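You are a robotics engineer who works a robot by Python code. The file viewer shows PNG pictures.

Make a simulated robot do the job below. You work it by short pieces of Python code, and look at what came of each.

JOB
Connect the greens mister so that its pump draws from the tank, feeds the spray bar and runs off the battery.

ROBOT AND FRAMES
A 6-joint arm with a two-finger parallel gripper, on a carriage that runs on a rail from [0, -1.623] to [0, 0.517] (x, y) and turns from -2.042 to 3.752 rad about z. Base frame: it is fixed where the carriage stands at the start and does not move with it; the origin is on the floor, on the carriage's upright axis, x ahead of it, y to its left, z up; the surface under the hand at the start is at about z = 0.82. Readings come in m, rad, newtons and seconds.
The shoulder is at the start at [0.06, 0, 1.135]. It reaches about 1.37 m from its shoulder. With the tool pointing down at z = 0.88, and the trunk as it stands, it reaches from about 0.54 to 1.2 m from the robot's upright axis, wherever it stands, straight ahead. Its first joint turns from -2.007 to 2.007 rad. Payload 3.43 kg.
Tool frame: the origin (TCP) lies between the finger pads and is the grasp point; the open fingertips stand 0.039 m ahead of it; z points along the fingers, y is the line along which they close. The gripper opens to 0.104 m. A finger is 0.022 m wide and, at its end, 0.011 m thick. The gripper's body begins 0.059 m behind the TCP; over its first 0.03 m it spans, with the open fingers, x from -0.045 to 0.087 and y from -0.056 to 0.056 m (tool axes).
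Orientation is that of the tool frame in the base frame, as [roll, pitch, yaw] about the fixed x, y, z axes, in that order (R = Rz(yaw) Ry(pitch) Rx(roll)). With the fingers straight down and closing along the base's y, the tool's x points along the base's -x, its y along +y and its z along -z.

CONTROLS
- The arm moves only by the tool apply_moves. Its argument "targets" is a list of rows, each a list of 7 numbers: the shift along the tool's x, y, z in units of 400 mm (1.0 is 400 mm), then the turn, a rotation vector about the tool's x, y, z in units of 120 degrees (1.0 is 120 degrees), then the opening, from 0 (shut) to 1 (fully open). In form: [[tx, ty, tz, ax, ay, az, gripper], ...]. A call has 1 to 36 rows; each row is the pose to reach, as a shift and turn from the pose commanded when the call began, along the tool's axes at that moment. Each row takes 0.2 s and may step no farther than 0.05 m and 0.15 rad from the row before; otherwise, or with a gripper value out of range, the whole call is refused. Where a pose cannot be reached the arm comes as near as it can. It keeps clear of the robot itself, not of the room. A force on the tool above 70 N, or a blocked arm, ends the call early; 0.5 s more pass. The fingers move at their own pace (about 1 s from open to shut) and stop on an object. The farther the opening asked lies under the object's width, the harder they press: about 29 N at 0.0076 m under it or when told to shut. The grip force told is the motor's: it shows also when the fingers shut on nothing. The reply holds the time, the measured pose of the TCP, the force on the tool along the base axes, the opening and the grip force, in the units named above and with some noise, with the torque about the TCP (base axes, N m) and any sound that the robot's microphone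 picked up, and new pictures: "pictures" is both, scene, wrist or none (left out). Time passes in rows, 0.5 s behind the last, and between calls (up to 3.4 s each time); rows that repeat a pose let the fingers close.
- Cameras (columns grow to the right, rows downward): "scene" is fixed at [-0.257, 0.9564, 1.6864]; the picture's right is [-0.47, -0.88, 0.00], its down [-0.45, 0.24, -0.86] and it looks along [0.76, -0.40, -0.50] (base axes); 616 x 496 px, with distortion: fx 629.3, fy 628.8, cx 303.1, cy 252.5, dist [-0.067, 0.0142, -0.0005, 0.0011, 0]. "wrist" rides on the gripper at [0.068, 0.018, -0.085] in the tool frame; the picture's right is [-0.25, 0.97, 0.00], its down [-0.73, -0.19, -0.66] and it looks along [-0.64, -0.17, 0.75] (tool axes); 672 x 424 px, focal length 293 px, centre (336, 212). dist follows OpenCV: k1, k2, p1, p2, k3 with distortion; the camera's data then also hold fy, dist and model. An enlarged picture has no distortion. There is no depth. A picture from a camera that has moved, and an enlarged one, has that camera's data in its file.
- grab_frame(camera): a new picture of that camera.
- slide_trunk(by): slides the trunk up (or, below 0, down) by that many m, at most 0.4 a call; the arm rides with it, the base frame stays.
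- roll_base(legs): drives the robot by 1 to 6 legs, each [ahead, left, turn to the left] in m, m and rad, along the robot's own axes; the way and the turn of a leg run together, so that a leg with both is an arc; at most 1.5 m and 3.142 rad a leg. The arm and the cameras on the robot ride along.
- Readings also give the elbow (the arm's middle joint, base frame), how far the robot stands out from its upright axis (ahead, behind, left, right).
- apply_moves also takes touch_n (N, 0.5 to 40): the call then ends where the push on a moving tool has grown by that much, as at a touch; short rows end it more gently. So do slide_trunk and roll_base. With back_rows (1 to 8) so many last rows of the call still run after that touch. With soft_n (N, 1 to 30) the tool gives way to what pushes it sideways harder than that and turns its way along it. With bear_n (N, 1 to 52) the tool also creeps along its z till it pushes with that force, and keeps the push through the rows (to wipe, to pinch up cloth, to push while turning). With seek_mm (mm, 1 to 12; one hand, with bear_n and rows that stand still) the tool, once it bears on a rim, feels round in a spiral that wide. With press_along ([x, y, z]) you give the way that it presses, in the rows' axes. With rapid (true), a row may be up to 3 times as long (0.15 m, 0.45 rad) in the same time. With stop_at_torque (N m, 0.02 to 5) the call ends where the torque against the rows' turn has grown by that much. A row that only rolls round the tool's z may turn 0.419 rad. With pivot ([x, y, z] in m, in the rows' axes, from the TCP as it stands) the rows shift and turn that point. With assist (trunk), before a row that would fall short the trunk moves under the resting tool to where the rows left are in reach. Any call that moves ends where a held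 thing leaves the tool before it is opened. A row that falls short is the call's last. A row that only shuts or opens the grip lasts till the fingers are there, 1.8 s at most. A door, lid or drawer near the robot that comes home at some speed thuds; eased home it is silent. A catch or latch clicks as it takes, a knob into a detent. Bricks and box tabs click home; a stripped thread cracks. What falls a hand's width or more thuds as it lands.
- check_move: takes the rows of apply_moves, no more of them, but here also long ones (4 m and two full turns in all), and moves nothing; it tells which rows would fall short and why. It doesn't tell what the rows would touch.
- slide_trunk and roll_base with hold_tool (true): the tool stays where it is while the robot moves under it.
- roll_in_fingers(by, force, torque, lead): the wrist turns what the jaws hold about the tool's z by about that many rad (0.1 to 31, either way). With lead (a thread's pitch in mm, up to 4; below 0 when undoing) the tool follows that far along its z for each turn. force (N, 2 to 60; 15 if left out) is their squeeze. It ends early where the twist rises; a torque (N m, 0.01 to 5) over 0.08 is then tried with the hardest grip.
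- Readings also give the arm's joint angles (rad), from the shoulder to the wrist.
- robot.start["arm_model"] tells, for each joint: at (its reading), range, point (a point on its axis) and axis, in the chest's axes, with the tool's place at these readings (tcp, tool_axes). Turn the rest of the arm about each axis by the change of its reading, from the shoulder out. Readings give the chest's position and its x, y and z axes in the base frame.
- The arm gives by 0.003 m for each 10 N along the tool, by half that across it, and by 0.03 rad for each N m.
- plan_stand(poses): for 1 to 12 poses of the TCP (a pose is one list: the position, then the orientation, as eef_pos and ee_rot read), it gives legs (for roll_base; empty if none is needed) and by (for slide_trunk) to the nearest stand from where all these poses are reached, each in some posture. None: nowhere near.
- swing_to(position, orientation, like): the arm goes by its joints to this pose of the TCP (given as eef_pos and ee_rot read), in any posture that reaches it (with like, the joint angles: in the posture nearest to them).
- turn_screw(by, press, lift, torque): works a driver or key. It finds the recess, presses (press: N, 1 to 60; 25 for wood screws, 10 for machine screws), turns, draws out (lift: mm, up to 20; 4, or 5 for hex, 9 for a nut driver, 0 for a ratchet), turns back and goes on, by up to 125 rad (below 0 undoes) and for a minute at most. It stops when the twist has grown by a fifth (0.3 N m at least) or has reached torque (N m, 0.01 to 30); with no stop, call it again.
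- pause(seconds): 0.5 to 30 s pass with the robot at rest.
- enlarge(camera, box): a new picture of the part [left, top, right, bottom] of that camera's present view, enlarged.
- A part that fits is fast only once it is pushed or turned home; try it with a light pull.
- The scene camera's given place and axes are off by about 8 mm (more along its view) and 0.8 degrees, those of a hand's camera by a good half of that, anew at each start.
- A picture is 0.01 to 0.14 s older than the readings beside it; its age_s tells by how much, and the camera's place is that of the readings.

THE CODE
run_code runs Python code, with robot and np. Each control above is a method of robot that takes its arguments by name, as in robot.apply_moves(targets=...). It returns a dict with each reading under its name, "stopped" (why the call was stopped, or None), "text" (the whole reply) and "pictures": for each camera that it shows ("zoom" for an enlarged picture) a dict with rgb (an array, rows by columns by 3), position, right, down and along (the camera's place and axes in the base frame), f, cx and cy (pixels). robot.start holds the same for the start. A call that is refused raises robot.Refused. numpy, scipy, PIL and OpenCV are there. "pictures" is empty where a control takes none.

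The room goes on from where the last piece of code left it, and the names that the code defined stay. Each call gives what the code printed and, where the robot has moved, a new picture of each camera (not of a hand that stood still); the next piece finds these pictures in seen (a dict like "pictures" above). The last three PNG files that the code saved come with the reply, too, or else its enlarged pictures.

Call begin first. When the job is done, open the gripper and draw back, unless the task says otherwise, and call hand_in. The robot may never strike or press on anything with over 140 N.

Request:
begin()

```text
The code runs in /workdir/runs/start0.
clock: 0.0
eef_pos: [0.6964, 0.1372, 1.1899]
ee_rot: [3.141, 0.0, 3.141]
force: [0.2, 0.1, -0.2]
torque: [0.02, -0.02, 0.01]
finger_gap: 0.1039
gripper_force: 0.1
joint angles: [-0.213, 0.436, 0.0, 2.049, 0.0, 0.656, 0.213]
elbow: [0.3849, 0.0723, 1.74]
trunk travel left (down, up): [-0.75, 0.24]
robot x, y, heading: [0.0002, -0.0004, 0.002]
stands out: [0.764, 0.283, 0.747, 1.854]
chest position: [-0.0002, -0.0005, 1.1348]
chest axes: [[1.0, 0.0, 0.0], [0.0, 1.0, 0.0], [0.0, 0.0, 1.0]]
at 0 s; pictures: scene, wrist
```

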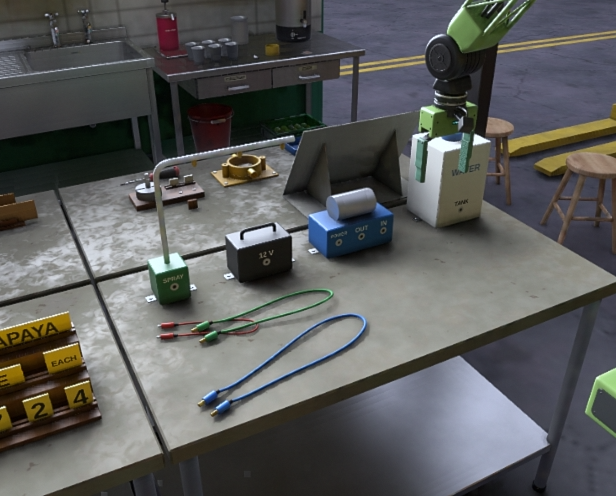

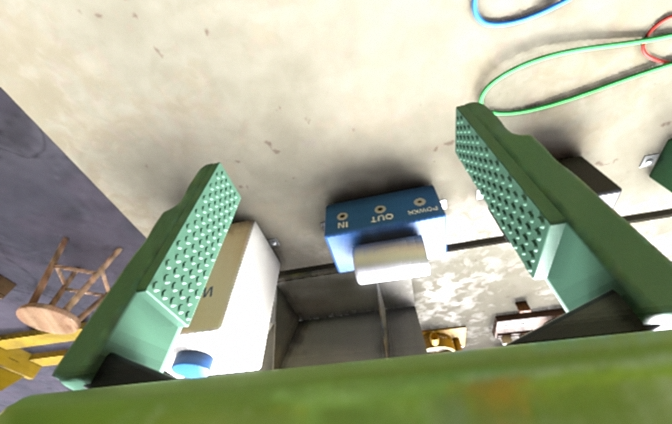

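```python
print(robot.start.keys())
print(robot.start['arm_model'])
for k,v in robot.start['pictures'].items():
    print(k,{a:b for a,b in v.items() if a!='rgb'})
from PIL import Image
def save(p,name): Image.fromarray(p['rgb']).save(name)
z1=robot.enlarge(camera='scene',box=[140,270,380,440]); save(z1['pictures']['zoom'],'z1.png')
z2=robot.enlarge(camera='scene',box=[130,190,310,330]); save(z2['pictures']['zoom'],'z2.png')
z3=robot.enlarge(camera='scene',box=[290,120,510,280]); save(z3['pictures']['zoom'],'z3.png')
print({a:b for a,b in z1['pictures']['zoom'].items() if a!='rgb'}, z1['pictures']['zoom']['rgb'].shape)
```

```text
dict_keys(['stopped', 'text', 'clock', 'eef_pos', 'ee_rot', 'force', 'torque', 'finger_gap', 'gripper_force', 'joint angles', 'elbow', 'trunk travel left (down, up)', 'robot x, y, heading', 'stands out', 'chest position', 'chest axes', 'pictures', 'arm_model'])
{'at': [-0.21223, 0.43703, 0.0, 2.04867, -0.00035, 0.65589, 0.21258], 'range': [[-1.95477, 1.95477], [-0.31416, 2.70526], [0.0, 0.0], [0.03491, 2.56563], [-2.86234, 2.86234], [-2.00713, 2.00713], [-3.00197, 3.00197]], 'point': [[0.06, 0.0, -0.1], [0.06, 0.0, 0.0], [0.1456, 0.0185, 0.1875], [0.3866, 0.0704, 0.6055], [0.5103, 0.097, 0.5172], [0.6968, 0.1372, 0.2693], [0.6968, 0.1372, 0.1993]], 'axis': [[0.0, 0.0, -1.0], [-0.2106, 0.9776, 0.0], [0.0, 0.0, 0.0], [-0.2106, 0.9776, 0.0], [0.5962, 0.1285, -0.7925], [-0.2109, 0.9775, -0.0002], [0.0001, -0.0002, -1.0]], 'slides': [False, False, False, False, False, False, False], 'tcp': [0.6968, 0.1372, 0.0548], 'tool_axes': [[-1.0, 0.0, -0.0001], [0.0, 1.0, -0.0002], [0.0001, -0.0002, -1.0]]}
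scene {'position': array([-0.257 ,  0.9564,  1.6864]), 'right': array([-0.4675, -0.884 ,  0.    ]), 'down': array([-0.4454,  0.2355, -0.8638]), 'along': array([ 0.7636, -0.4038, -0.5039]), 'f': 629.3, 'cx': 303.1, 'cy': 252.5, 'fy': 628.8, 'dist': array([-0.067 ,  0.0142, -0.0005,  0.0011,  0.    ]), 'model': 'radial', 'age_s': 0.089}
wrist {'position': array([0.6291, 0.1556, 1.275 ]), 'right': array([ 0.2538,  0.9673, -0.0016]), 'down': array([ 0.7295, -0.1903,  0.6571]), 'along': array([ 0.6353, -0.1679, -0.7538]), 'f': 292.8, 'cx': 336.0, 'cy': 212.0, 'age_s': 0.086}
{'position': array([-0.257 ,  0.9564,  1.6864]), 'right': array([-0.4675, -0.884 ,  0.    ]), 'down': array([-0.4454,  0.2355, -0.8638]), 'along': array([ 0.7636, -0.4038, -0.5039]), 'f': 1599.4, 'cx': 419.4, 'cy': -13.4, 'age_s': 0.089} (500, 616, 3)
at 0 s; pictures: z1.png, z2.png, z3.png
```

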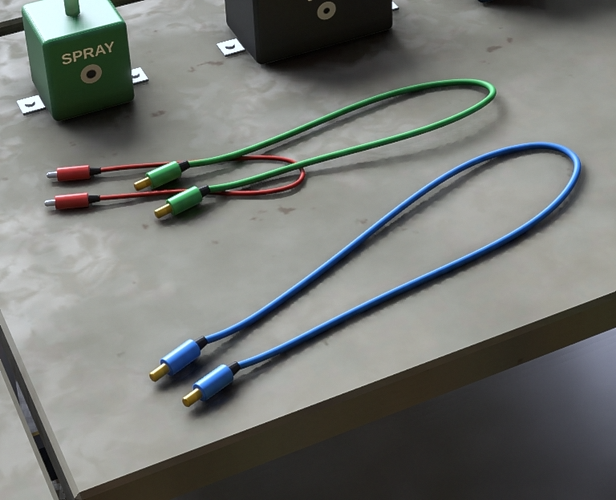

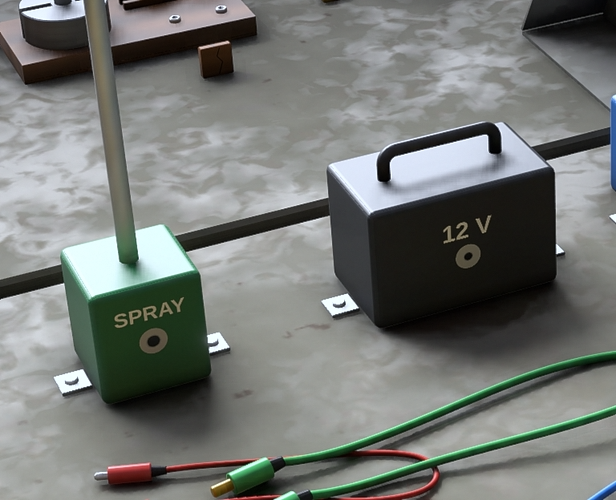

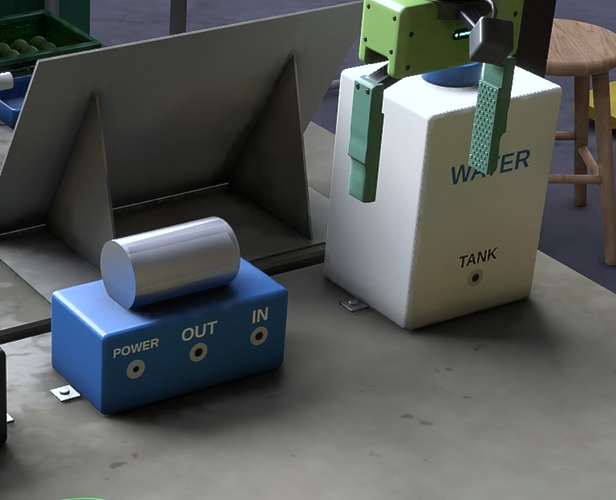

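```python
import cv2
from scipy.spatial.transform import Rotation as Rot
np.set_printoptions(precision=4,suppress=True,linewidth=150)
def ray(p,u,v):
    f=p['f']; fy=p.get('fy',f)
    if 'dist' in p:
        K=np.array([[f,0,p['cx']],[0,fy,p['cy']],[0,0,1]])
        x,y=cv2.undistortPoints(np.array([[[u,v]]],float),K,np.array(p['dist']))[0,0]
    else:
        x=(u-p['cx'])/f;y=(v-p['cy'])/fy
    d=np.array(p['along'])+x*np.array(p['right'])+y*np.array(p['down'])
    return np.array(p['position']),d/np.linalg.norm(d)
def onz(p,u,v,z=0.82):
    o,d=ray(p,u,v); return o+d*(z-o[2])/d[2]
def tri(obs):
    A=np.zeros((3,3));b=np.zeros(3);R=[]
    for p,u,v in obs:
        o,d=ray(p,u,v);M=np.eye(3)-np.outer(d,d);A+=M;b+=M@o;R.append((o,M))
    X=np.linalg.solve(A,b)
    return X,[round(float(np.linalg.norm(M@(X-o))),4) for o,M in R]
def proj(p,X):
    d=np.array(X)-p['position'];z=d@p['along']
    return np.array([p['cx']+p['f']*(d@p['right'])/z,p['cy']+p.get('fy',p['f'])*(d@p['down'])/z])
Z1=z1['pictures']['zoom'];Z2=z2['pictures']['zoom'];Z3=z3['pictures']['zoom']
for n,(u,v) in dict(r1tip=(48,175),r1=(74,174),r1b=(100,171),r2tip=(45,203),r2=(72,202),g1tip=(136,186),g1=(164,174),g2tip=(157,214),g2=(185,201),b1tip=(152,377),b1=(182,356),b1b=(205,340),b2tip=(186,403),b2=(214,382),b2b=(240,365)).items():
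    print(n,onz(Z1,u,v,0.829))
for n,(u,v) in dict(sprayBL=(108,403),sprayBR=(211,375),batBL=(381,327),batBR=(556,279)).items(): print(n,onz(Z2,u,v))
for n,(u,v) in dict(pBL=(106,414),pBR=(283,366),tBL=(409,330),tBR=(529,297)).items(): print(n,onz(Z3,u,v))
W0=robot.start['pictures']['wrist']
for n,a,b in [('POWER',(135,369),(419,202)),('OUT',(198,352),(380,209)),('IN',(259,336),(342,216))]:
    print(n,tri([(Z3,*a),(W0,*b)]))
def plen(p,pts,z=0.824):
    P=np.array([onz(p,u,v,z) for u,v in pts]);return np.linalg.norm(np.diff(P,axis=0),axis=1).sum()
print('blue',plen(Z1,[(205,340),(240,327),(300,285),(360,240),(420,193),(480,160),(530,146),(565,151),(577,168),(568,195),(530,225),(460,263),(380,302),(300,340),(240,365)]))
print('green',plen(Z1,[(188,165),(240,152),(300,128),(360,104),(420,87),(470,81),(492,89),(485,103),(450,120),(380,142),(300,164),(250,180),(210,190)]))
print('red',plen(Z1,[(100,171),(160,164),(240,157),(280,159),(302,172),(295,185),(260,192),(180,192),(100,198)]))
```

```text
r1tip [0.9034 0.7146 0.829 ]
r1 [0.8941 0.6938 0.829 ]
r1b [0.8876 0.6721 0.829 ]
r2tip [0.8656 0.7285 0.829 ]
r2 [0.856  0.7075 0.829 ]
g1tip [0.8518 0.6511 0.829 ]
g1 [0.8568 0.6234 0.829 ]
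g2tip [0.806  0.6482 0.829 ]
g2 [0.8117 0.6206 0.829 ]
b1tip [0.6223 0.7183 0.829 ]
b1 [0.633  0.6904 0.829 ]
b1b [0.6412 0.6685 0.829 ]
b2tip [0.5852 0.7052 0.829 ]
b2 [0.5957 0.6791 0.829 ]
b2b [0.6033 0.6551 0.829 ]
sprayBL [0.9947 0.6798 0.82  ]
sprayBR [0.9942 0.6042 0.82  ]
batBL [0.9955 0.4717 0.82  ]
batBR [0.9951 0.326  0.82  ]
pBL [0.9961 0.2176 0.82  ]
pBR [0.9947 0.0114 0.82  ]
tBL [ 0.9968 -0.1506  0.82  ]
tBR [ 0.9967 -0.3147  0.82  ]
POWER (array([0.9639, 0.2097, 0.8877]), [0.0044, 0.0044])
OUT (array([0.96  , 0.1432, 0.8906]), [0.0047, 0.0047])
IN (array([0.9577, 0.0761, 0.8921]), [0.0051, 0.0051])
blue 0.8159795544535506
green 0.626090654529923
red 0.3807697541466687
at 0 s; pictures: none, as the robot has not moved
```

```python
S={'last':robot.start,'grip':1.0}
def RR(r): return Rot.from_euler('xyz',r['ee_rot']).as_matrix()
def PP(r): return np.array(r['eef_pos'],float)
def ori(yaw=0,tilt=0):
    t=np.radians(tilt)
    R=np.array([[-np.cos(t),0,np.sin(t)],[0,1,0],[-np.sin(t),0,-np.cos(t)]])
    return Rot.from_euler('z',yaw,degrees=True).as_matrix()@R
def show(r):
    print('pos',PP(r),'rot',np.array(r['ee_rot']),'F',r['force'],'T',r['torque'],'gap',r['finger_gap'],'gf',r['gripper_force'],'stop:',r['stopped'])
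def rows_to(P,R,step=0.03,astep=0.1,grip=None,n=None,frm=None):
    P0,R0=(PP(S['last']),RR(S['last'])) if frm is None else frm
    d=R0.T@(np.array(P)-P0); rv=Rot.from_matrix(R0.T@R).as_rotvec()
    if n is None: n=int(max(1,np.ceil(np.linalg.norm(d)/step),np.ceil(np.linalg.norm(rv)/astep)))
    g=S['grip'] if grip is None else grip
    return [list(d*k/n/0.4)+list(rv*k/n/np.radians(120))+[g] for k in range(1,n+1)]
def go(P,R=None,step=0.03,astep=0.1,grip=None,hold=1,quiet=False,**kw):
    if R is None: R=RR(S['last'])
    while True:
        rows=rows_to(P,R,step,astep,grip)
        if grip is not None: S['grip']=grip
        if len(rows)+hold>36:
            r=robot.apply_moves(targets=rows[:34],**kw);S['last']=r
            if r['stopped']: break
            continue
        r=robot.apply_moves(targets=rows+[rows[-1]]*hold,**kw);S['last']=r;break
    if not quiet: show(r)
    return r
def grip(g,n=2):
    S['grip']=g
    r=robot.apply_moves(targets=[[0,0,0,0,0,0,g]]*n);S['last']=r;show(r);return r
V={}
def snap(name,sv=True):
    r=robot.grab_frame(camera='wrist');p=r['pictures']['wrist'];V[name]=p
    p['P']=PP(S['last']);p['R']=RR(S['last'])
    if sv: save(p,name+'.png')
    return p
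def zoom(name,box,cam='wrist'):
    r=robot.enlarge(camera=cam,box=box);p=r['pictures']['zoom'];V[name]=p
    p['P']=PP(S['last']);p['R']=RR(S['last']);save(p,name+'.png');return p
r=robot.roll_base(legs=[[0,0.25,0]]);S['last']=r;print(r['text'])
r=go([0.80,0.12,1.0],ori(0,20))
print(r['text'])
snap('a1')
```

```text
clock: 1.7
eef_pos: [0.6976, 0.3894, 1.189]
ee_rot: [-3.14, 0.0, 3.139]
force: [-0.3, 0.3, 0.3]
torque: [-0.05, 0.03, -0.02]
finger_gap: 0.1039
gripper_force: 0.1
joint angles: [-0.213, 0.436, 0.0, 2.049, -0.002, 0.656, 0.215]
elbow: [0.3904, 0.3205, 1.7401]
trunk travel left (down, up): [-0.75, 0.24]
robot x, y, heading: [-0.0016, 0.2494, 0.002]
stands out: [0.764, 0.283, 0.494, 2.106]
chest position: [0.0005, 0.2532, 1.1334]
chest axes: [[1.0, -0.0015, 0.0], [0.0015, 1.0, -0.0007], [0.0, 0.0007, 1.0]]
pos [0.8012 0.1208 1.0014] rot [ 3.137  0.343 -3.141] F [0.1, -1.1, 0.6] T [-0.01, 0.01, 0.03] gap 0.1039 gf 0.0 stop: None
clock: 5.5
eef_pos: [0.8012, 0.1208, 1.0014]
ee_rot: [3.137, 0.343, -3.141]
force: [0.1, -1.1, 0.6]
torque: [-0.01, 0.01, 0.03]
finger_gap: 0.1039
gripper_force: 0.0
joint angles: [0.195, 0.719, 0.0, 2.093, 1.665, 0.072, -1.852]
elbow: [0.5382, 0.1557, 1.6224]
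joints allow a turn about the tool's z of: [5.236, -1.222]
trunk travel left (down, up): [-0.75, 0.24]
robot x, y, heading: [-0.0016, 0.2499, 0.002]
stands out: [0.826, 0.283, 0.494, 2.106]
chest position: [0.0004, 0.2529, 1.1334]
chest axes: [[1.0, -0.0016, 0.0001], [0.0016, 1.0, 0.0], [-0.0001, 0.0, 1.0]]
at 5 s; pictures: scene, wrist, a1.png
```

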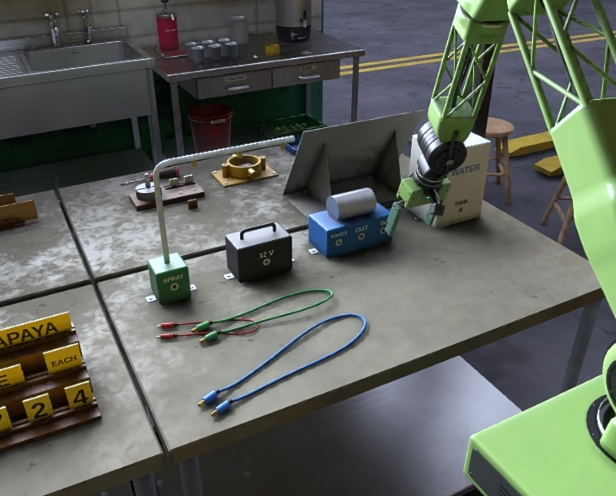

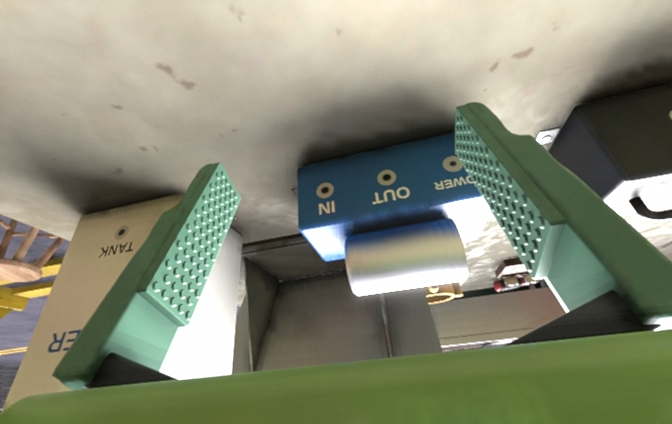

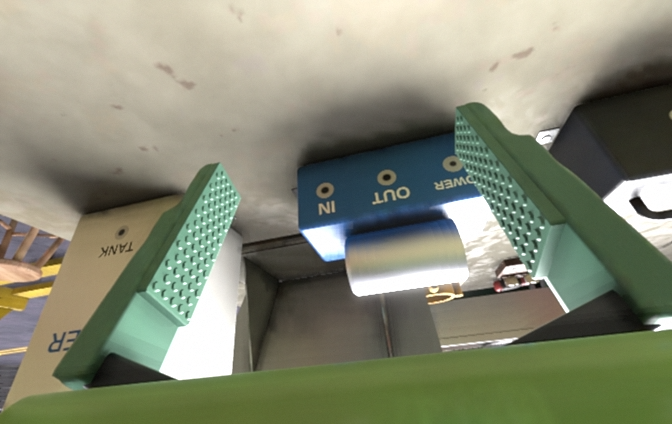

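```python
def show(r):
    print('pos',PP(r),'rot',np.array(r['ee_rot']),'F',r['force'],'T',r['torque'],'gap',r['finger_gap'],'gf',r['gripper_force'],'q',r['joint angles'],'stop:',r['stopped'])
go([0.80,0.15,1.25],ori(0,0))
r=robot.slide_trunk(by=-0.2);S['last']=r;show(r);print(r['elbow'])
go([0.88,0.115,0.94],ori(0,20),hold=3)
snap('a2')
```

```text
pos [0.799  0.1486 1.2505] rot [ 3.138  0.004 -3.141] F [-0.9, -0.7, -0.5] T [0.0, 0.0, 0.01] gap 0.1039 gf 0.0 q [0.138, 0.483, 0.0, 1.78, 0.005, 0.876, -0.143] stop: None
pos [0.8002 0.1485 1.0508] rot [ 3.138  0.004 -3.139] F [0.3, -0.1, -0.8] T [0.0, -0.01, 0.04] gap 0.1039 gf 0.1 q [0.138, 0.485, 0.0, 1.782, 0.005, 0.871, -0.143] stop: None
[0.4214, 0.2005, 1.525]
pos [0.8801 0.1164 0.9412] rot [-3.137  0.346  3.134] F [-0.8, 0.1, -0.6] T [0.0, 0.02, 0.02] gap 0.1039 gf 0.1 q [0.176, 0.614, 0.0, 1.854, 0.164, 0.337, -0.316] stop: None
at 13 s; pictures: scene, wrist, a2.png
```

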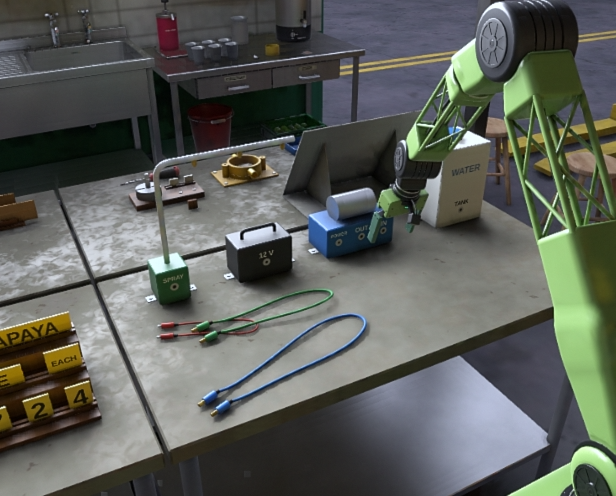

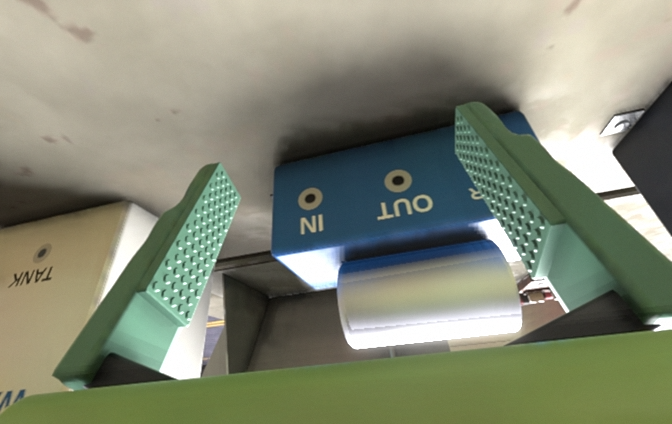

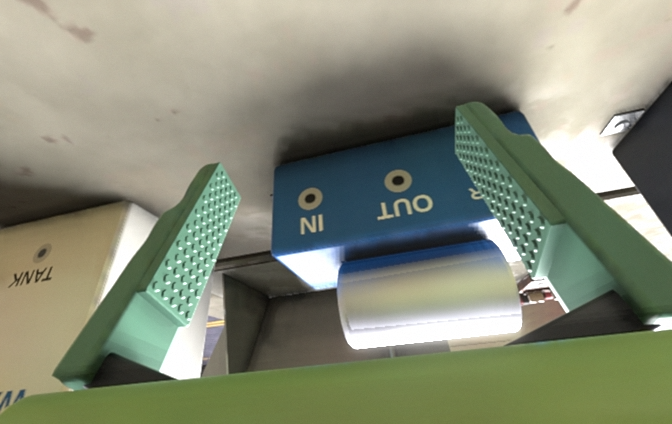

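```python
print(tri([(W0,380,209),(V['a1'],387,177),(V['a2'],398,181)]))
print(tri([(W0,342,216),(V['a1'],325,190),(V['a2'],310,198)]))
print(tri([(V['a1'],122,232),(V['a2'],43,253)]))
for i in range(5):
    r=robot.grab_frame(camera='wrist');p=r['pictures']['wrist']
    print(r.get('eef_pos'),r.get('ee_rot'),p['position'],p['along'])
print(r.keys())
p=V['a2'];print(p['R'].T@(p['position']-p['P']),p['R'].T@p['right'],p['R'].T@p['down'],p['R'].T@p['along'])
p=V['a1'];print(p['R'].T@(p['position']-p['P']),p['R'].T@p['right'],p['R'].T@p['down'],p['R'].T@p['along'])
p=W0;R=RR(robot.start);print(R.T@(p['position']-PP(robot.start)),R.T@p['right'],R.T@p['down'],R.T@p['along'])
for i in range(4):
    r=robot.pause(seconds=0.5);show(r)
zoom('zz',[280,150,440,250])
print({a:b for a,b in V['zz'].items() if a!='rgb'},V['zz']['rgb'].shape)
```

```text
(array([0.9863, 0.1461, 0.8664]), [0.0016, 0.002, 0.0004])
(array([0.9865, 0.0733, 0.8653]), [0.0006, 0.0018, 0.0013])
(array([ 0.9679, -0.1823,  0.876 ]), [0.0001, 0.0001])
None None [0.7868 0.1345 0.9993] [ 0.8516 -0.1762 -0.4937]
None None [0.7868 0.1345 0.9993] [ 0.8516 -0.1762 -0.4937]
None None [0.7868 0.1345 0.9993] [ 0.8516 -0.1762 -0.4937]
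None None [0.7868 0.1345 0.9993] [ 0.8516 -0.1762 -0.4937]
None None [0.7868 0.1345 0.9993] [ 0.8516 -0.1762 -0.4937]
dict_keys(['stopped', 'text', 'taken', 'pictures'])
[ 0.0682  0.017  -0.0864] [-0.254   0.9673 -0.0005] [-0.7297 -0.1919 -0.6563] [-0.6349 -0.1663  0.7545]
[ 0.0674  0.0175 -0.0849] [-0.2527  0.9676 -0.0012] [-0.729  -0.1913 -0.6572] [-0.636  -0.1652  0.7537]
[ 0.0673  0.0184 -0.0851] [-0.2532  0.9674  0.0022] [-0.7296 -0.1895 -0.6572] [-0.6354 -0.168   0.7537]
pos [0.88   0.1165 0.9411] rot [-3.137  0.346  3.136] F [1.0, -0.1, 0.7] T [0.01, -0.01, -0.01] gap 0.1039 gf 0.1 q [0.176, 0.614, 0.0, 1.854, 0.164, 0.337, -0.316] stop: None
pos [0.88   0.1165 0.9411] rot [-3.137  0.346  3.136] F [-0.5, -0.1, 0.5] T [0.03, 0.0, 0.01] gap 0.1039 gf 0.0 q [0.176, 0.614, 0.0, 1.854, 0.164, 0.337, -0.316] stop: None
pos [0.88   0.1165 0.9411] rot [-3.139  0.343  3.135] F [-0.3, 0.1, -0.2] T [-0.02, 0.03, 0.01] gap 0.1039 gf 0.1 q [0.176, 0.614, 0.0, 1.854, 0.164, 0.337, -0.316] stop: None
pos [0.88   0.1165 0.9411] rot [-3.138  0.346  3.134] F [0.7, -0.2, -0.6] T [0.01, -0.03, 0.01] gap 0.1039 gf 0.1 q [0.176, 0.614, 0.0, 1.854, 0.164, 0.337, -0.316] stop: None
{'position': array([0.7867, 0.1345, 0.9992]), 'right': array([0.2474, 0.9654, 0.0822]), 'down': array([ 0.4625, -0.1923,  0.8656]), 'along': array([ 0.8514, -0.1761, -0.494 ]), 'f': 1229.7, 'cx': 235.2, 'cy': 262.4, 'age_s': 0.104, 'P': array([0.8801, 0.1164, 0.9412]), 'R': array([[-0.9407,  0.0091,  0.3391],
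       [ 0.0071,  0.9999, -0.0072],
       [-0.3391, -0.0043, -0.9407]])} (424, 672, 3)
at 15 s; pictures: scene, wrist, zz.png
```

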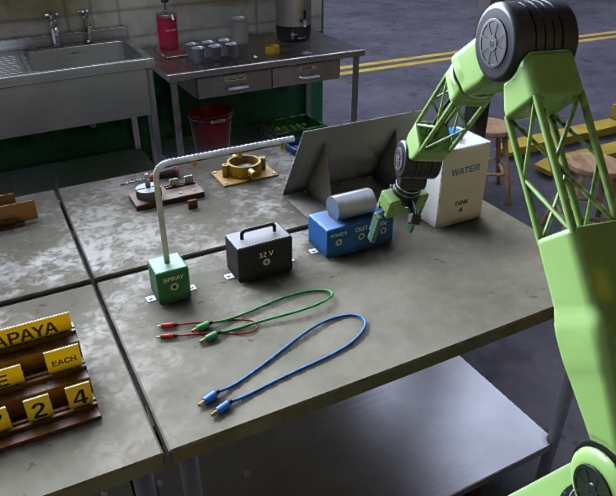

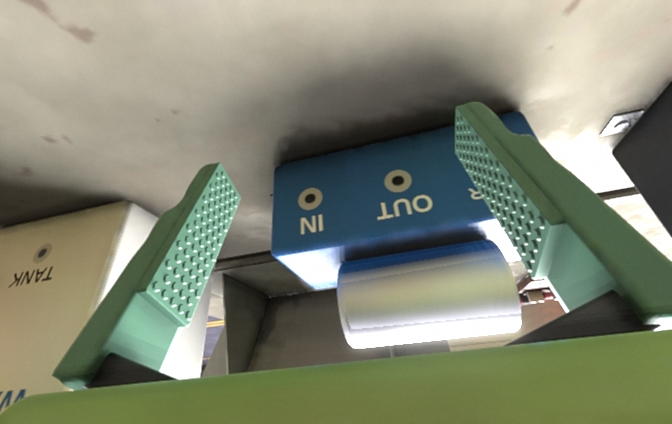

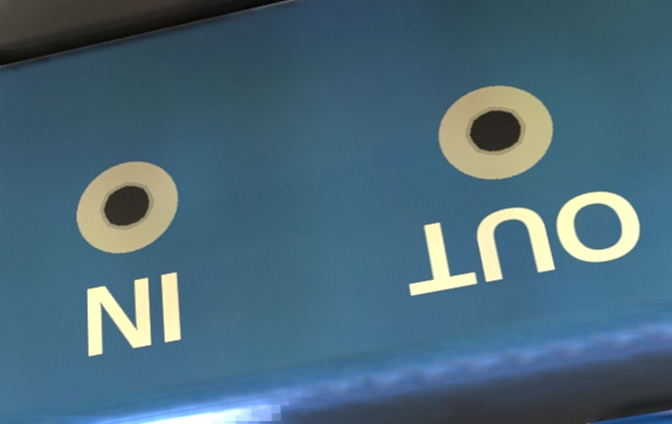

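```python
SOCK={'IN':np.array([0.9865,0.0733,0.866]),'OUT':np.array([0.9863,0.1461,0.866]),'POWER':np.array([0.9863,0.217,0.866]),
      'TANK':np.array([0.986,-0.195,0.866]),'BAT':np.array([0.986,0.425,0.866]),'SPRAY':np.array([0.986,0.66,0.866])}
RAW=[]
def look(names,tag):
    p=snap(tag,False)
    for n in names:
        X=SOCK[n];d=(X-p['position'])@p['along']
        if d<0.05: continue
        u,v=proj(p,X)
        if not(20<u<652 and 15<v<360): continue
        hw=max(56,0.035*p['f']/d);hh=hw*424/672
        l=min(max(0,u-hw),672-2*hw);t=min(max(0,v-hh),424-2*hh)
        z=robot.enlarge(camera='wrist',box=[int(l),int(t),int(l+2*hw),int(t+2*hh)])['pictures']['zoom']
        RAW.append(dict(n=n,tag=tag,p=z,P=p['P'],R=p['R']))
views=[([0.88,0.115,0.94],0,20),([0.90,0.18,0.92],0,15),([0.87,0.06,0.92],30,20),([0.87,0.23,0.92],-30,20),([0.90,0.14,1.0],0,0),([0.80,0.14,0.90],0,10),([0.88,0.10,0.96],-45,5),([0.88,0.2,0.96],45,5)]
for i,(P,y,t) in enumerate(views):
    go(P,ori(y,t),hold=3)
    look(['IN','OUT','POWER','TANK','BAT'],'c%d'%i)
def sheet(items,name,w=224,h=141,cols=6):
    rows=(len(items)+cols-1)//cols
    im=np.zeros((rows*h,cols*w,3),np.uint8)
    for i,(a,lab) in enumerate(items):
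        a=cv2.resize(a,(w,h),interpolation=cv2.INTER_AREA);cv2.putText(a,lab,(2,12),0,0.45,(255,0,0),1)
        im[i//cols*h:i//cols*h+h,i%cols*w:i%cols*w+w]=a
    Image.fromarray(im).save(name)
sheet([(o['p']['rgb'],'%d %s %s'%(i,o['n'],o['tag'])) for i,o in enumerate(RAW)],'sheet.png')
```

```text
pos [0.8801 0.1144 0.9393] rot [ 3.137  0.348 -3.138] F [-0.6, -0.1, -0.4] T [-0.01, 0.0, 0.02] gap 0.1039 gf 0.0 q [0.183, 0.616, 0.0, 1.855, 0.211, 0.335, -0.377] stop: None
pos [0.8969 0.1814 0.9184] rot [-3.138  0.266 -3.141] F [-1.4, 0.3, 0.4] T [0.02, 0.03, 0.0] gap 0.1039 gf 0.0 q [0.087, 0.66, 0.0, 1.803, 0.044, 0.415, -0.127] stop: None
pos [0.8703 0.0573 0.9225] rot [ 3.139  0.35  -2.62 ] F [0.0, 0.1, -0.3] T [0.0, 0.01, 0.03] gap 0.1039 gf 0.1 q [0.3, 0.66, 0.0, 1.81, 0.56, 0.496, -1.297] stop: None
pos [0.8704 0.2301 0.9155] rot [-3.141  0.349  2.617] F [-0.1, 0.6, 0.0] T [0.02, 0.01, 0.01] gap 0.1039 gf 0.1 q [-0.021, 0.63, 0.0, 1.895, -0.527, 0.361, 1.014] stop: None
pos [0.9019 0.1414 1.0042] rot [-3.14  -0.003 -3.139] F [0.8, 0.2, -0.7] T [0.0, 0.01, 0.05] gap 0.1039 gf 0.0 q [0.129, 0.649, 0.0, 1.567, -0.005, 0.927, -0.133] stop: None
pos [0.799  0.1408 0.8981] rot [-3.14   0.177 -3.138] F [-1.1, 0.0, -0.2] T [-0.03, 0.0, -0.04] gap 0.1039 gf 0.0 q [0.155, 0.604, 0.0, 1.99, 0.075, 0.375, -0.229] stop: None
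pos [0.8799 0.0983 0.9599] rot [3.139 0.083 2.351] F [-0.4, 0.4, 0.4] T [0.0, 0.03, -0.03] gap 0.1039 gf 0.1 q [0.173, 0.651, 0.0, 1.686, -0.07, 0.737, 0.667] stop: None
pos [0.8814 0.1998 0.9588] rot [-3.14   0.082 -2.355] F [-0.2, 0.5, 0.3] T [0.01, -0.02, -0.01] gap 0.1039 gf 0.0 q [0.079, 0.641, 0.0, 1.705, 0.091, 0.742, -0.93] stop: None
at 32 s; pictures: scene, wrist, sheet.png
```

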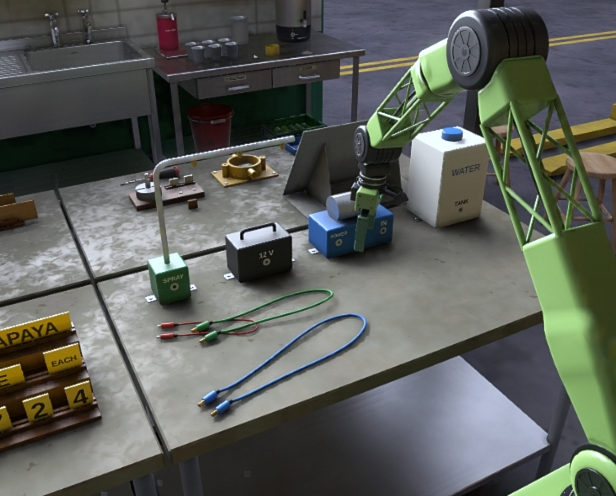

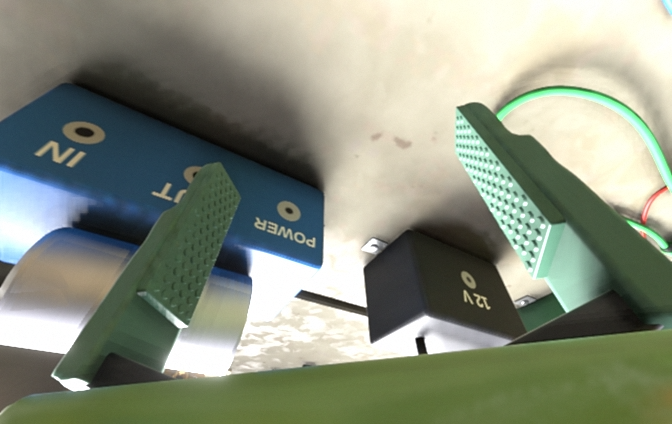

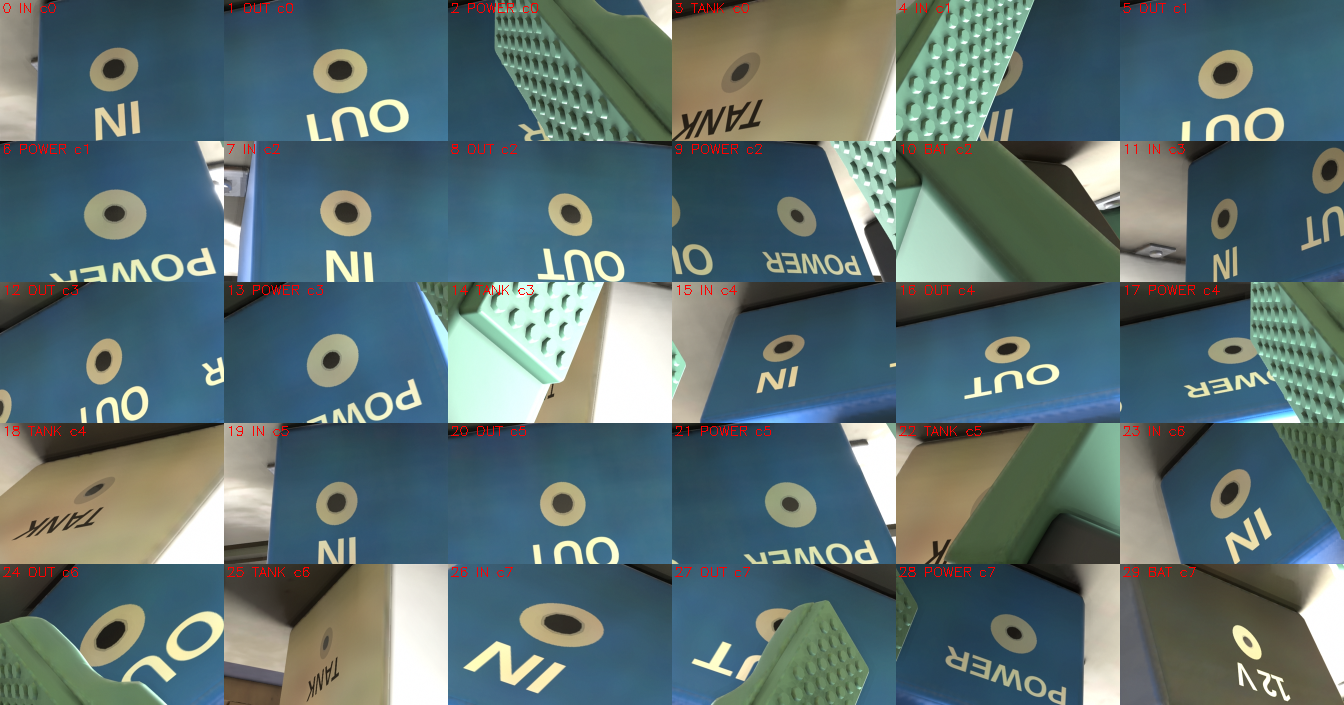

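```python
n0=len(RAW)
views=[([0.86,0.0,0.96],0,15),([0.88,-0.19,0.92],0,20),([0.86,-0.11,0.92],-25,20),([0.86,-0.25,0.94],20,20),([0.84,0.1,0.98],0,15),
 ([0.88,0.43,0.93],0,20),([0.87,0.36,0.93],25,20),([0.87,0.52,0.94],-25,20),([0.88,0.66,0.94],0,20),([0.87,0.60,0.94],25,20),([0.87,0.74,0.94],-25,20)]
for i,(P,y,t) in enumerate(views):
    go(P,ori(y,t),hold=3)
    look(['TANK'] if P[1]<-0.05 else (['BAT','SPRAY'] if P[1]>0.3 else ['IN']),'d%d'%i)
sheet([(o['p']['rgb'],'%d %s %s'%(i,o['n'],o['tag'])) for i,o in enumerate(RAW) if i>=n0],'sheet.png')
```

```text
pos [ 0.8623 -0.0009  0.9581] rot [3.138 0.265 3.141] F [0.2, -0.4, -0.3] T [0.0, -0.01, -0.02] gap 0.1039 gf 0.0 q [0.328, 0.623, 0.0, 1.77, 0.182, 0.508, -0.476] stop: None
pos [ 0.863  -0.0365  0.9512] rot [ 3.137  0.281 -3.14 ] F [1.2, -0.8, -0.1] T [0.01, -0.01, -0.01] gap 0.1039 gf 0.0 q [0.372, 0.642, 0.0, 1.747, 0.22, 0.501, -0.555] stop: None
pos [ 0.863  -0.0363  0.951 ] rot [ 3.139  0.281 -3.14 ] F [0.2, 0.1, -0.1] T [0.0, -0.02, -0.01] gap 0.1039 gf 0.1 q [0.372, 0.642, 0.0, 1.749, 0.218, 0.499, -0.553] stop: None
pos [ 0.863  -0.0362  0.951 ] rot [ 3.139  0.281 -3.14 ] F [0.4, -0.5, -0.4] T [0.03, 0.0, 0.0] gap 0.1039 gf 0.0 q [0.372, 0.642, 0.0, 1.749, 0.218, 0.499, -0.553] stop: None
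pos [0.841  0.101  0.9805] rot [3.141 0.263 3.141] F [0.0, -0.1, -0.1] T [-0.04, -0.02, 0.0] gap 0.1039 gf 0.1 q [0.204, 0.55, 0.0, 1.866, 0.117, 0.471, -0.304] stop: None
pos [0.8809 0.435  0.9326] rot [-3.14   0.343  3.14 ] F [-0.3, -0.4, 0.1] T [-0.01, 0.03, -0.01] gap 0.1039 gf 0.0 q [-0.241, 0.635, 0.0, 1.831, -0.237, 0.349, 0.45] stop: None
pos [0.8686 0.3584 0.9252] rot [-3.137  0.351 -2.7  ] F [0.7, 0.3, 0.3] T [-0.01, 0.02, 0.02] gap 0.1039 gf 0.0 q [-0.103, 0.618, 0.0, 1.895, 0.361, 0.314, -0.665] stop: None
pos [0.8707 0.512  0.9411] rot [3.141 0.347 2.729] F [0.3, 0.3, -0.3] T [-0.03, -0.03, 0.04] gap 0.1039 gf 0.1 q [-0.372, 0.656, 0.0, 1.759, -0.496, 0.527, 1.189] stop: None
pos [0.8705 0.5121 0.9414] rot [3.142 0.347 2.732] F [0.0, 0.1, 0.2] T [0.03, 0.02, -0.01] gap 0.1039 gf 0.0 q [-0.372, 0.654, 0.0, 1.761, -0.496, 0.527, 1.187] stop: None
pos [0.8705 0.512  0.9414] rot [-3.14   0.347  2.739] F [0.7, -0.5, -0.2] T [0.02, 0.0, 0.02] gap 0.1039 gf 0.0 q [-0.37, 0.654, 0.0, 1.761, -0.494, 0.524, 1.176] stop: None
pos [0.8705 0.5119 0.9414] rot [-3.14   0.347  2.739] F [-0.6, -0.3, 0.6] T [0.03, -0.01, 0.01] gap 0.1039 gf 0.0 q [-0.37, 0.654, 0.0, 1.763, -0.494, 0.524, 1.176] stop: None
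at 46 s; pictures: scene, wrist, sheet.png
```

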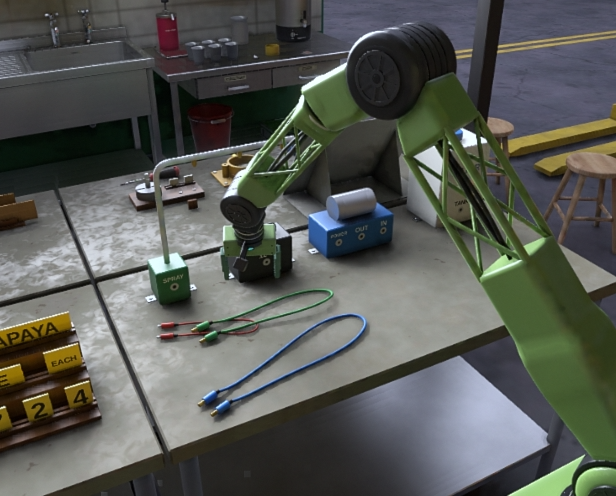

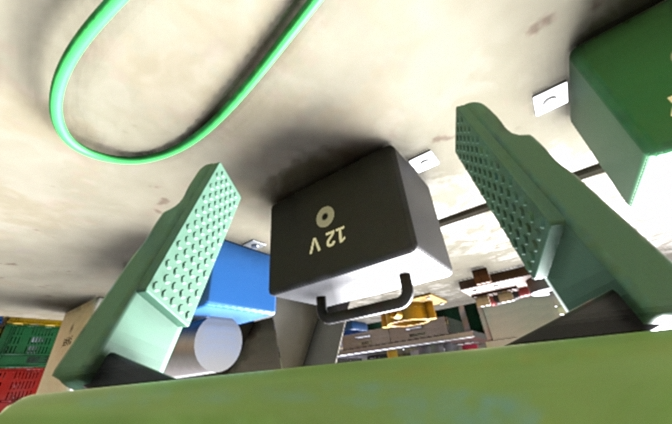

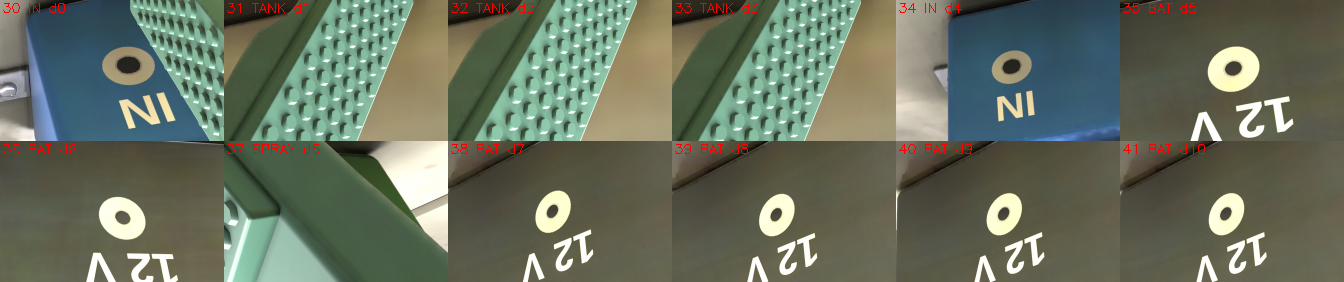

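```python
print(S['last']['text'])
r=robot.check_move(targets=rows_to([0.88,0.66,0.94],ori(0,20)));print(r['text'])
```

```text
clock: 45.8
eef_pos: [0.8705, 0.5119, 0.9414]
ee_rot: [-3.14, 0.347, 2.739]
force: [-0.6, -0.3, 0.6]
torque: [0.03, -0.01, 0.01]
finger_gap: 0.1039
gripper_force: 0.0
joint angles: [-0.37, 0.654, 0.0, 1.763, -0.494, 0.524, 1.176]
elbow: [0.4866, 0.4163, 1.4523]
out of reach, approached as far as the arm can: row 1 (row 1: the arm would meet the robot's body; short by 0.028 m and 0.0 rad)
joints allow a turn about the tool's z of: [1.745, -4.014]
trunk travel left (down, up): [-0.55, 0.44]
robot x, y, heading: [-0.0016, 0.2498, 0.002]
stands out: [0.916, 0.283, 0.494, 2.106]
chest position: [0.001, 0.2528, 0.9368]
chest axes: [[1.0, -0.0016, 0.0], [0.0016, 1.0, 0.0], [0.0, 0.0, 1.0]]
would fall short: row 1, 2, 3, 4, 5 (row 1: the arm would meet the robot's body; short by 0.03 m and 0.087 rad; no clear posture reaches the last pose from here; with assist the robot looks for a place from which the rows are in reach)
at 46 s; pictures: scene, wrist
```

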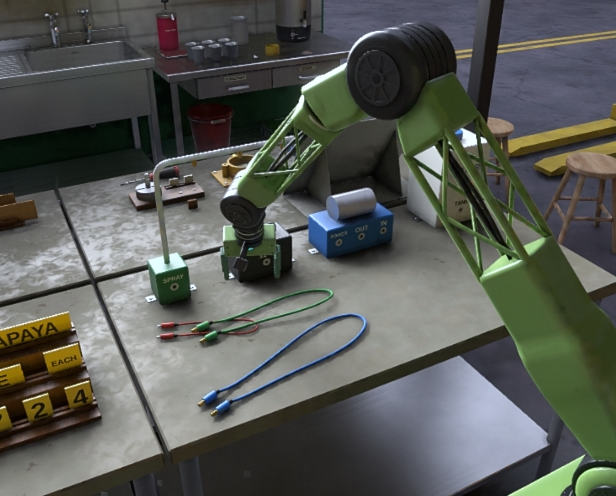

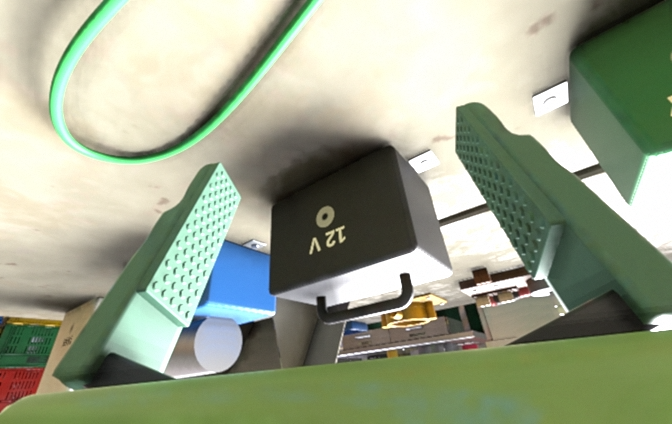

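```python
def show(r):
    print('pos',PP(r),'rot',np.array(r['ee_rot']),'F',r['force'],'T',r['torque'],'gap',r['finger_gap'],'gf',r['gripper_force'],'q',r['joint angles'],'stop:',r['stopped'])
    for l in r['text'].split('\n'):
        if ':' not in l or l.split(':')[0] not in ('clock','eef_pos','ee_rot','force','torque','finger_gap','gripper_force','joint angles','elbow',"joints allow a turn about the tool's z of",'trunk travel left (down, up)','robot x, y, heading','stands out','chest position','chest axes'): print('   !!',l)
go([0.82,0.45,0.98],ori(0,10))
for k in range(3):
    r=robot.slide_trunk(by=0.06);S['last']=r;print(r['chest position'],PP(r))
    print(robot.check_move(targets=rows_to([0.82,0.95,PP(r)[2]],ori(0,10),n=10))['text'])
```

```text
pos [0.8202 0.4537 0.9794] rot [-3.14   0.18   3.141] F [-0.2, 0.3, -0.5] T [-0.02, 0.01, 0.01] gap 0.1039 gf 0.1 q [-0.274, 0.557, 0.0, 1.843, -0.087, 0.571, 0.34] stop: None
[-0.0005, 0.2529, 0.994] [0.8201 0.4539 1.039 ]
would fall short: row 2, 3, 4, 5, 6, 7, 8, 9, 10 (row 2: the arm would meet the robot's body; short by 0.022 m and 0.0 rad; no clear posture reaches the last pose from here; with assist the robot looks for a place from which the rows are in reach)
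[-0.0004, 0.2521, 1.053] [0.82   0.4544 1.0994]
would fall short: row 2, 3, 4, 5, 6, 7, 8, 9, 10 (row 2: the arm would meet the robot's body; short by 0.02 m and 0.0 rad; no clear posture reaches the last pose from here; with assist the robot looks for a place from which the rows are in reach)
[0.0005, 0.2524, 1.1137] [0.8199 0.4543 1.1603]
would fall short: row 2, 3, 4, 5, 6, 7, 8, 9, 10 (row 2: the arm would meet the robot's body; short by 0.02 m and 0.0 rad; no clear posture reaches the last pose from here; with assist the robot looks for a place from which the rows are in reach)
at 51 s; pictures: scene, wrist
```

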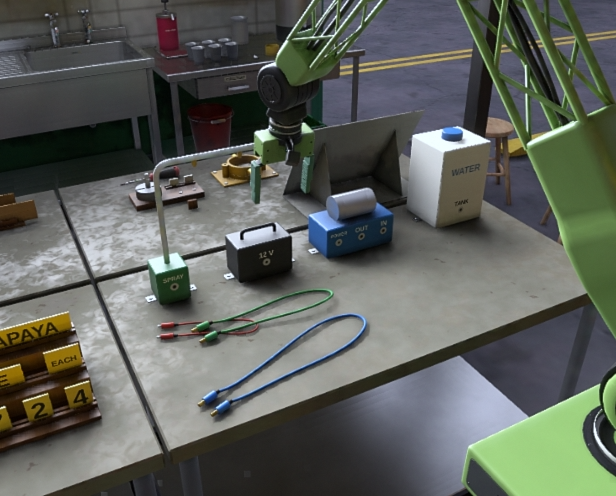

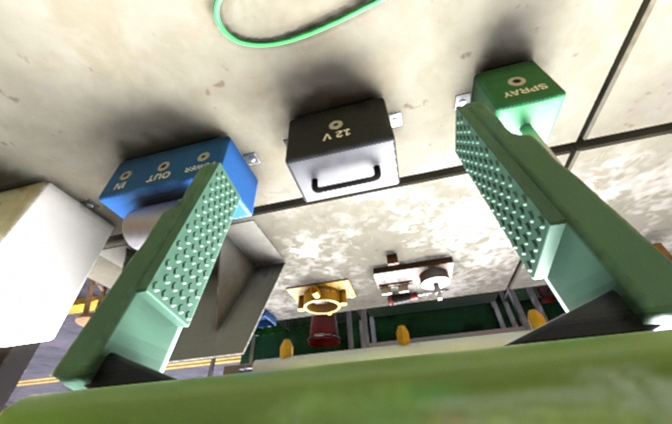

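```python
r=robot.slide_trunk(by=-0.18);S['last']=r;show(r)
def base_to(y,**kw):
    cur=S['last']['robot x, y, heading'][1]
    r=robot.roll_base(legs=[[0,y-cur,0]],**kw);S['last']=r;show(r);print('base',r['robot x, y, heading']);return r
base_to(0.49)
n0=len(RAW)
views=[([0.88,0.66,0.94],0,20),([0.87,0.60,0.93],25,20),([0.87,0.72,0.94],-25,20),([0.90,0.65,0.92],0,15)]
for i,(P,y,t) in enumerate(views):
    go(P,ori(y,t),hold=3)
    look(['SPRAY'],'e%d'%i)
sheet([(o['p']['rgb'],'%d %s %s'%(i,o['n'],o['tag'])) for i,o in enumerate(RAW) if i>=n0],'sheet.png')
go([0.82,0.56,0.98],ori(100,0),hold=3)
snap('p1');
```

```text
pos [0.8206 0.4543 0.9798] rot [-3.14   0.18   3.141] F [-0.8, 0.4, 0.4] T [0.01, 0.02, 0.02] gap 0.1039 gf 0.1 q [-0.274, 0.555, 0.0, 1.841, -0.087, 0.572, 0.342] stop: None
pos [0.8203 0.6875 0.9807] rot [-3.14   0.18   3.139] F [0.7, 0.1, 0.0] T [-0.03, 0.0, 0.03] gap 0.1039 gf 0.0 q [-0.274, 0.557, 0.0, 1.841, -0.089, 0.572, 0.342] stop: None
base [-0.0005, 0.489, 0.002]
pos [0.8775 0.6605 0.9413] rot [-3.14   0.344  3.14 ] F [1.0, -0.6, 0.4] T [-0.01, -0.01, 0.04] gap 0.1039 gf 0.1 q [-0.23, 0.621, 0.0, 1.838, -0.225, 0.354, 0.428] stop: None
   !! mean force: [0.04, -0.15, -0.08]
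pos [0.8731 0.5998 0.9268] rot [-3.14   0.356 -2.7  ] F [-0.2, 0.8, -0.3] T [-0.01, -0.01, 0.04] gap 0.1039 gf 0.1 q [-0.11, 0.621, 0.0, 1.885, 0.368, 0.318, -0.667] stop: None
   !! mean force: [0.0, -0.09, 0.04]
pos [0.868  0.7216 0.9413] rot [-3.139  0.346  2.702] F [0.5, -0.6, 0.5] T [-0.01, 0.0, 0.03] gap 0.1039 gf 0.1 q [-0.346, 0.644, 0.0, 1.782, -0.506, 0.522, 1.199] stop: None
   !! mean force: [0.01, 0.19, -0.17]
pos [0.9022 0.6511 0.9193] rot [ 3.135  0.268 -3.138] F [1.0, -0.3, -0.8] T [-0.03, 0.01, 0.0] gap 0.1039 gf 0.1 q [-0.206, 0.675, 0.0, 1.759, -0.112, 0.445, 0.293] stop: None
   !! mean force: [0.18, 0.08, -0.17]
pos [0.8195 0.559  0.9812] rot [ 3.136  0.    -1.4  ] F [0.1, 0.7, 1.5] T [0.0, -0.02, -0.01] gap 0.1039 gf 0.0 q [-0.094, 0.567, 0.0, 1.805, 0.0, 0.775, -1.651] stop: None
   !! mean force: [-0.02, -0.03, -0.14]
at 68 s; pictures: scene, wrist, sheet.png, p1.png
```

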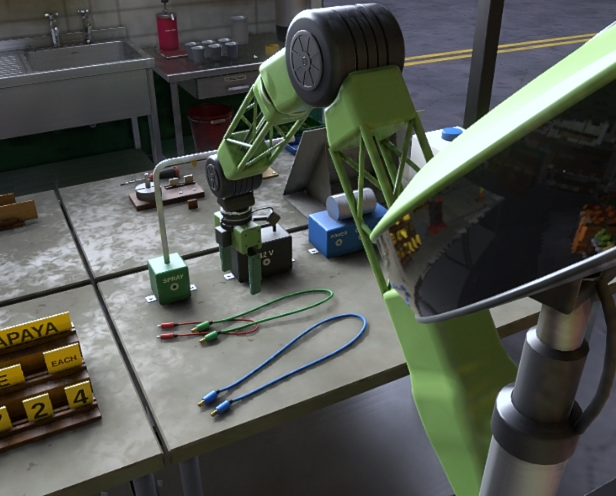

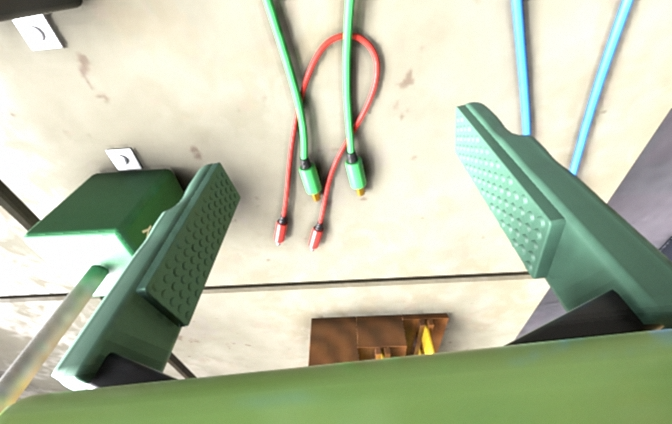

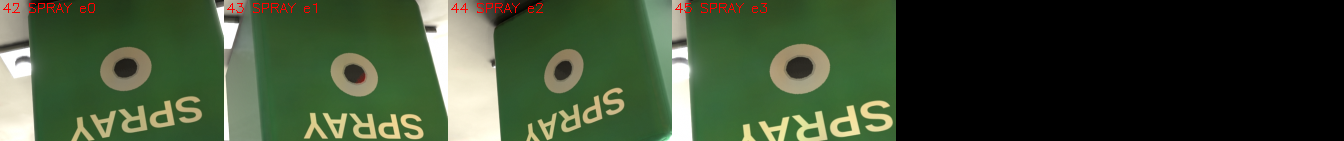

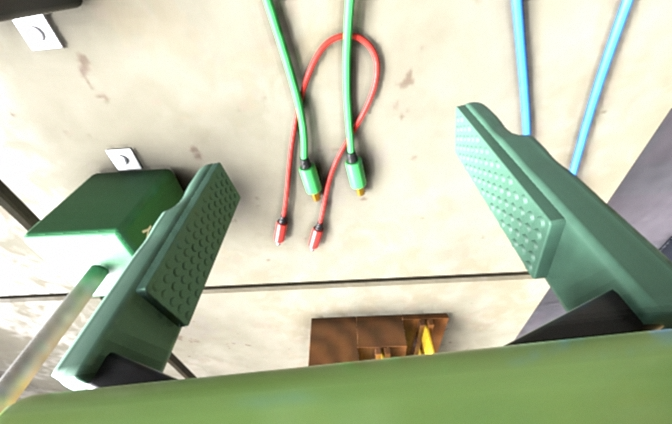

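```python
from scipy.optimize import least_squares
from scipy import ndimage as ndi
def ring(o,seed=None):
    im=o['p']['rgb'].astype(float)
    u,v=proj(o['p'],SOCK[o['n']]) if seed is None else seed
    g=cv2.GaussianBlur(im,(0,0),1.2)
    sc=g[...,0]
    # ring = bright in the red channel against blue/green/black body
    d=(SOCK[o['n']]-o['p']['position'])@o['p']['along'];rp=0.012*o['p']['f']/d
    yy,xx=np.mgrid[:im.shape[0],:im.shape[1]]
    near=(xx-u)**2+(yy-v)**2<(1.6*rp)**2
    lo,hi=np.percentile(sc[near],[25,90]);m=sc>(lo+hi)/2
    m=ndi.binary_fill_holes(m);lab,n=ndi.label(m)
    best=max(range(1,n+1),key=lambda k:((lab==k)&((xx-u)**2+(yy-v)**2<(0.8*rp)**2)).sum())
    c=max(cv2.findContours((lab==best).astype(np.uint8),cv2.RETR_EXTERNAL,cv2.CHAIN_APPROX_NONE)[0],key=len)
    o['cont']=c[:,0,:].astype(float);e=cv2.fitEllipse(c);o['e']=e
    return e
good=[0,1,5,6,7,8,9,11,12,13,15,16,19,20,21,23,26,28,29,30,34,35,36,38,42,43,44,45]
it=[]
for i in good:
    o=RAW[i];e=ring(o);a=o['p']['rgb'].copy();cv2.ellipse(a,e,(255,0,255),3);it.append((a,str(i)))
sheet(it,'sheet.png')
print([ (o['p']['cx'],o['p']['f']) for o in RAW[:2]])
```

```text
[(504.0, 1756.7), (-16.3, 1748.5)]
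at 68 s; pictures: sheet.png
```

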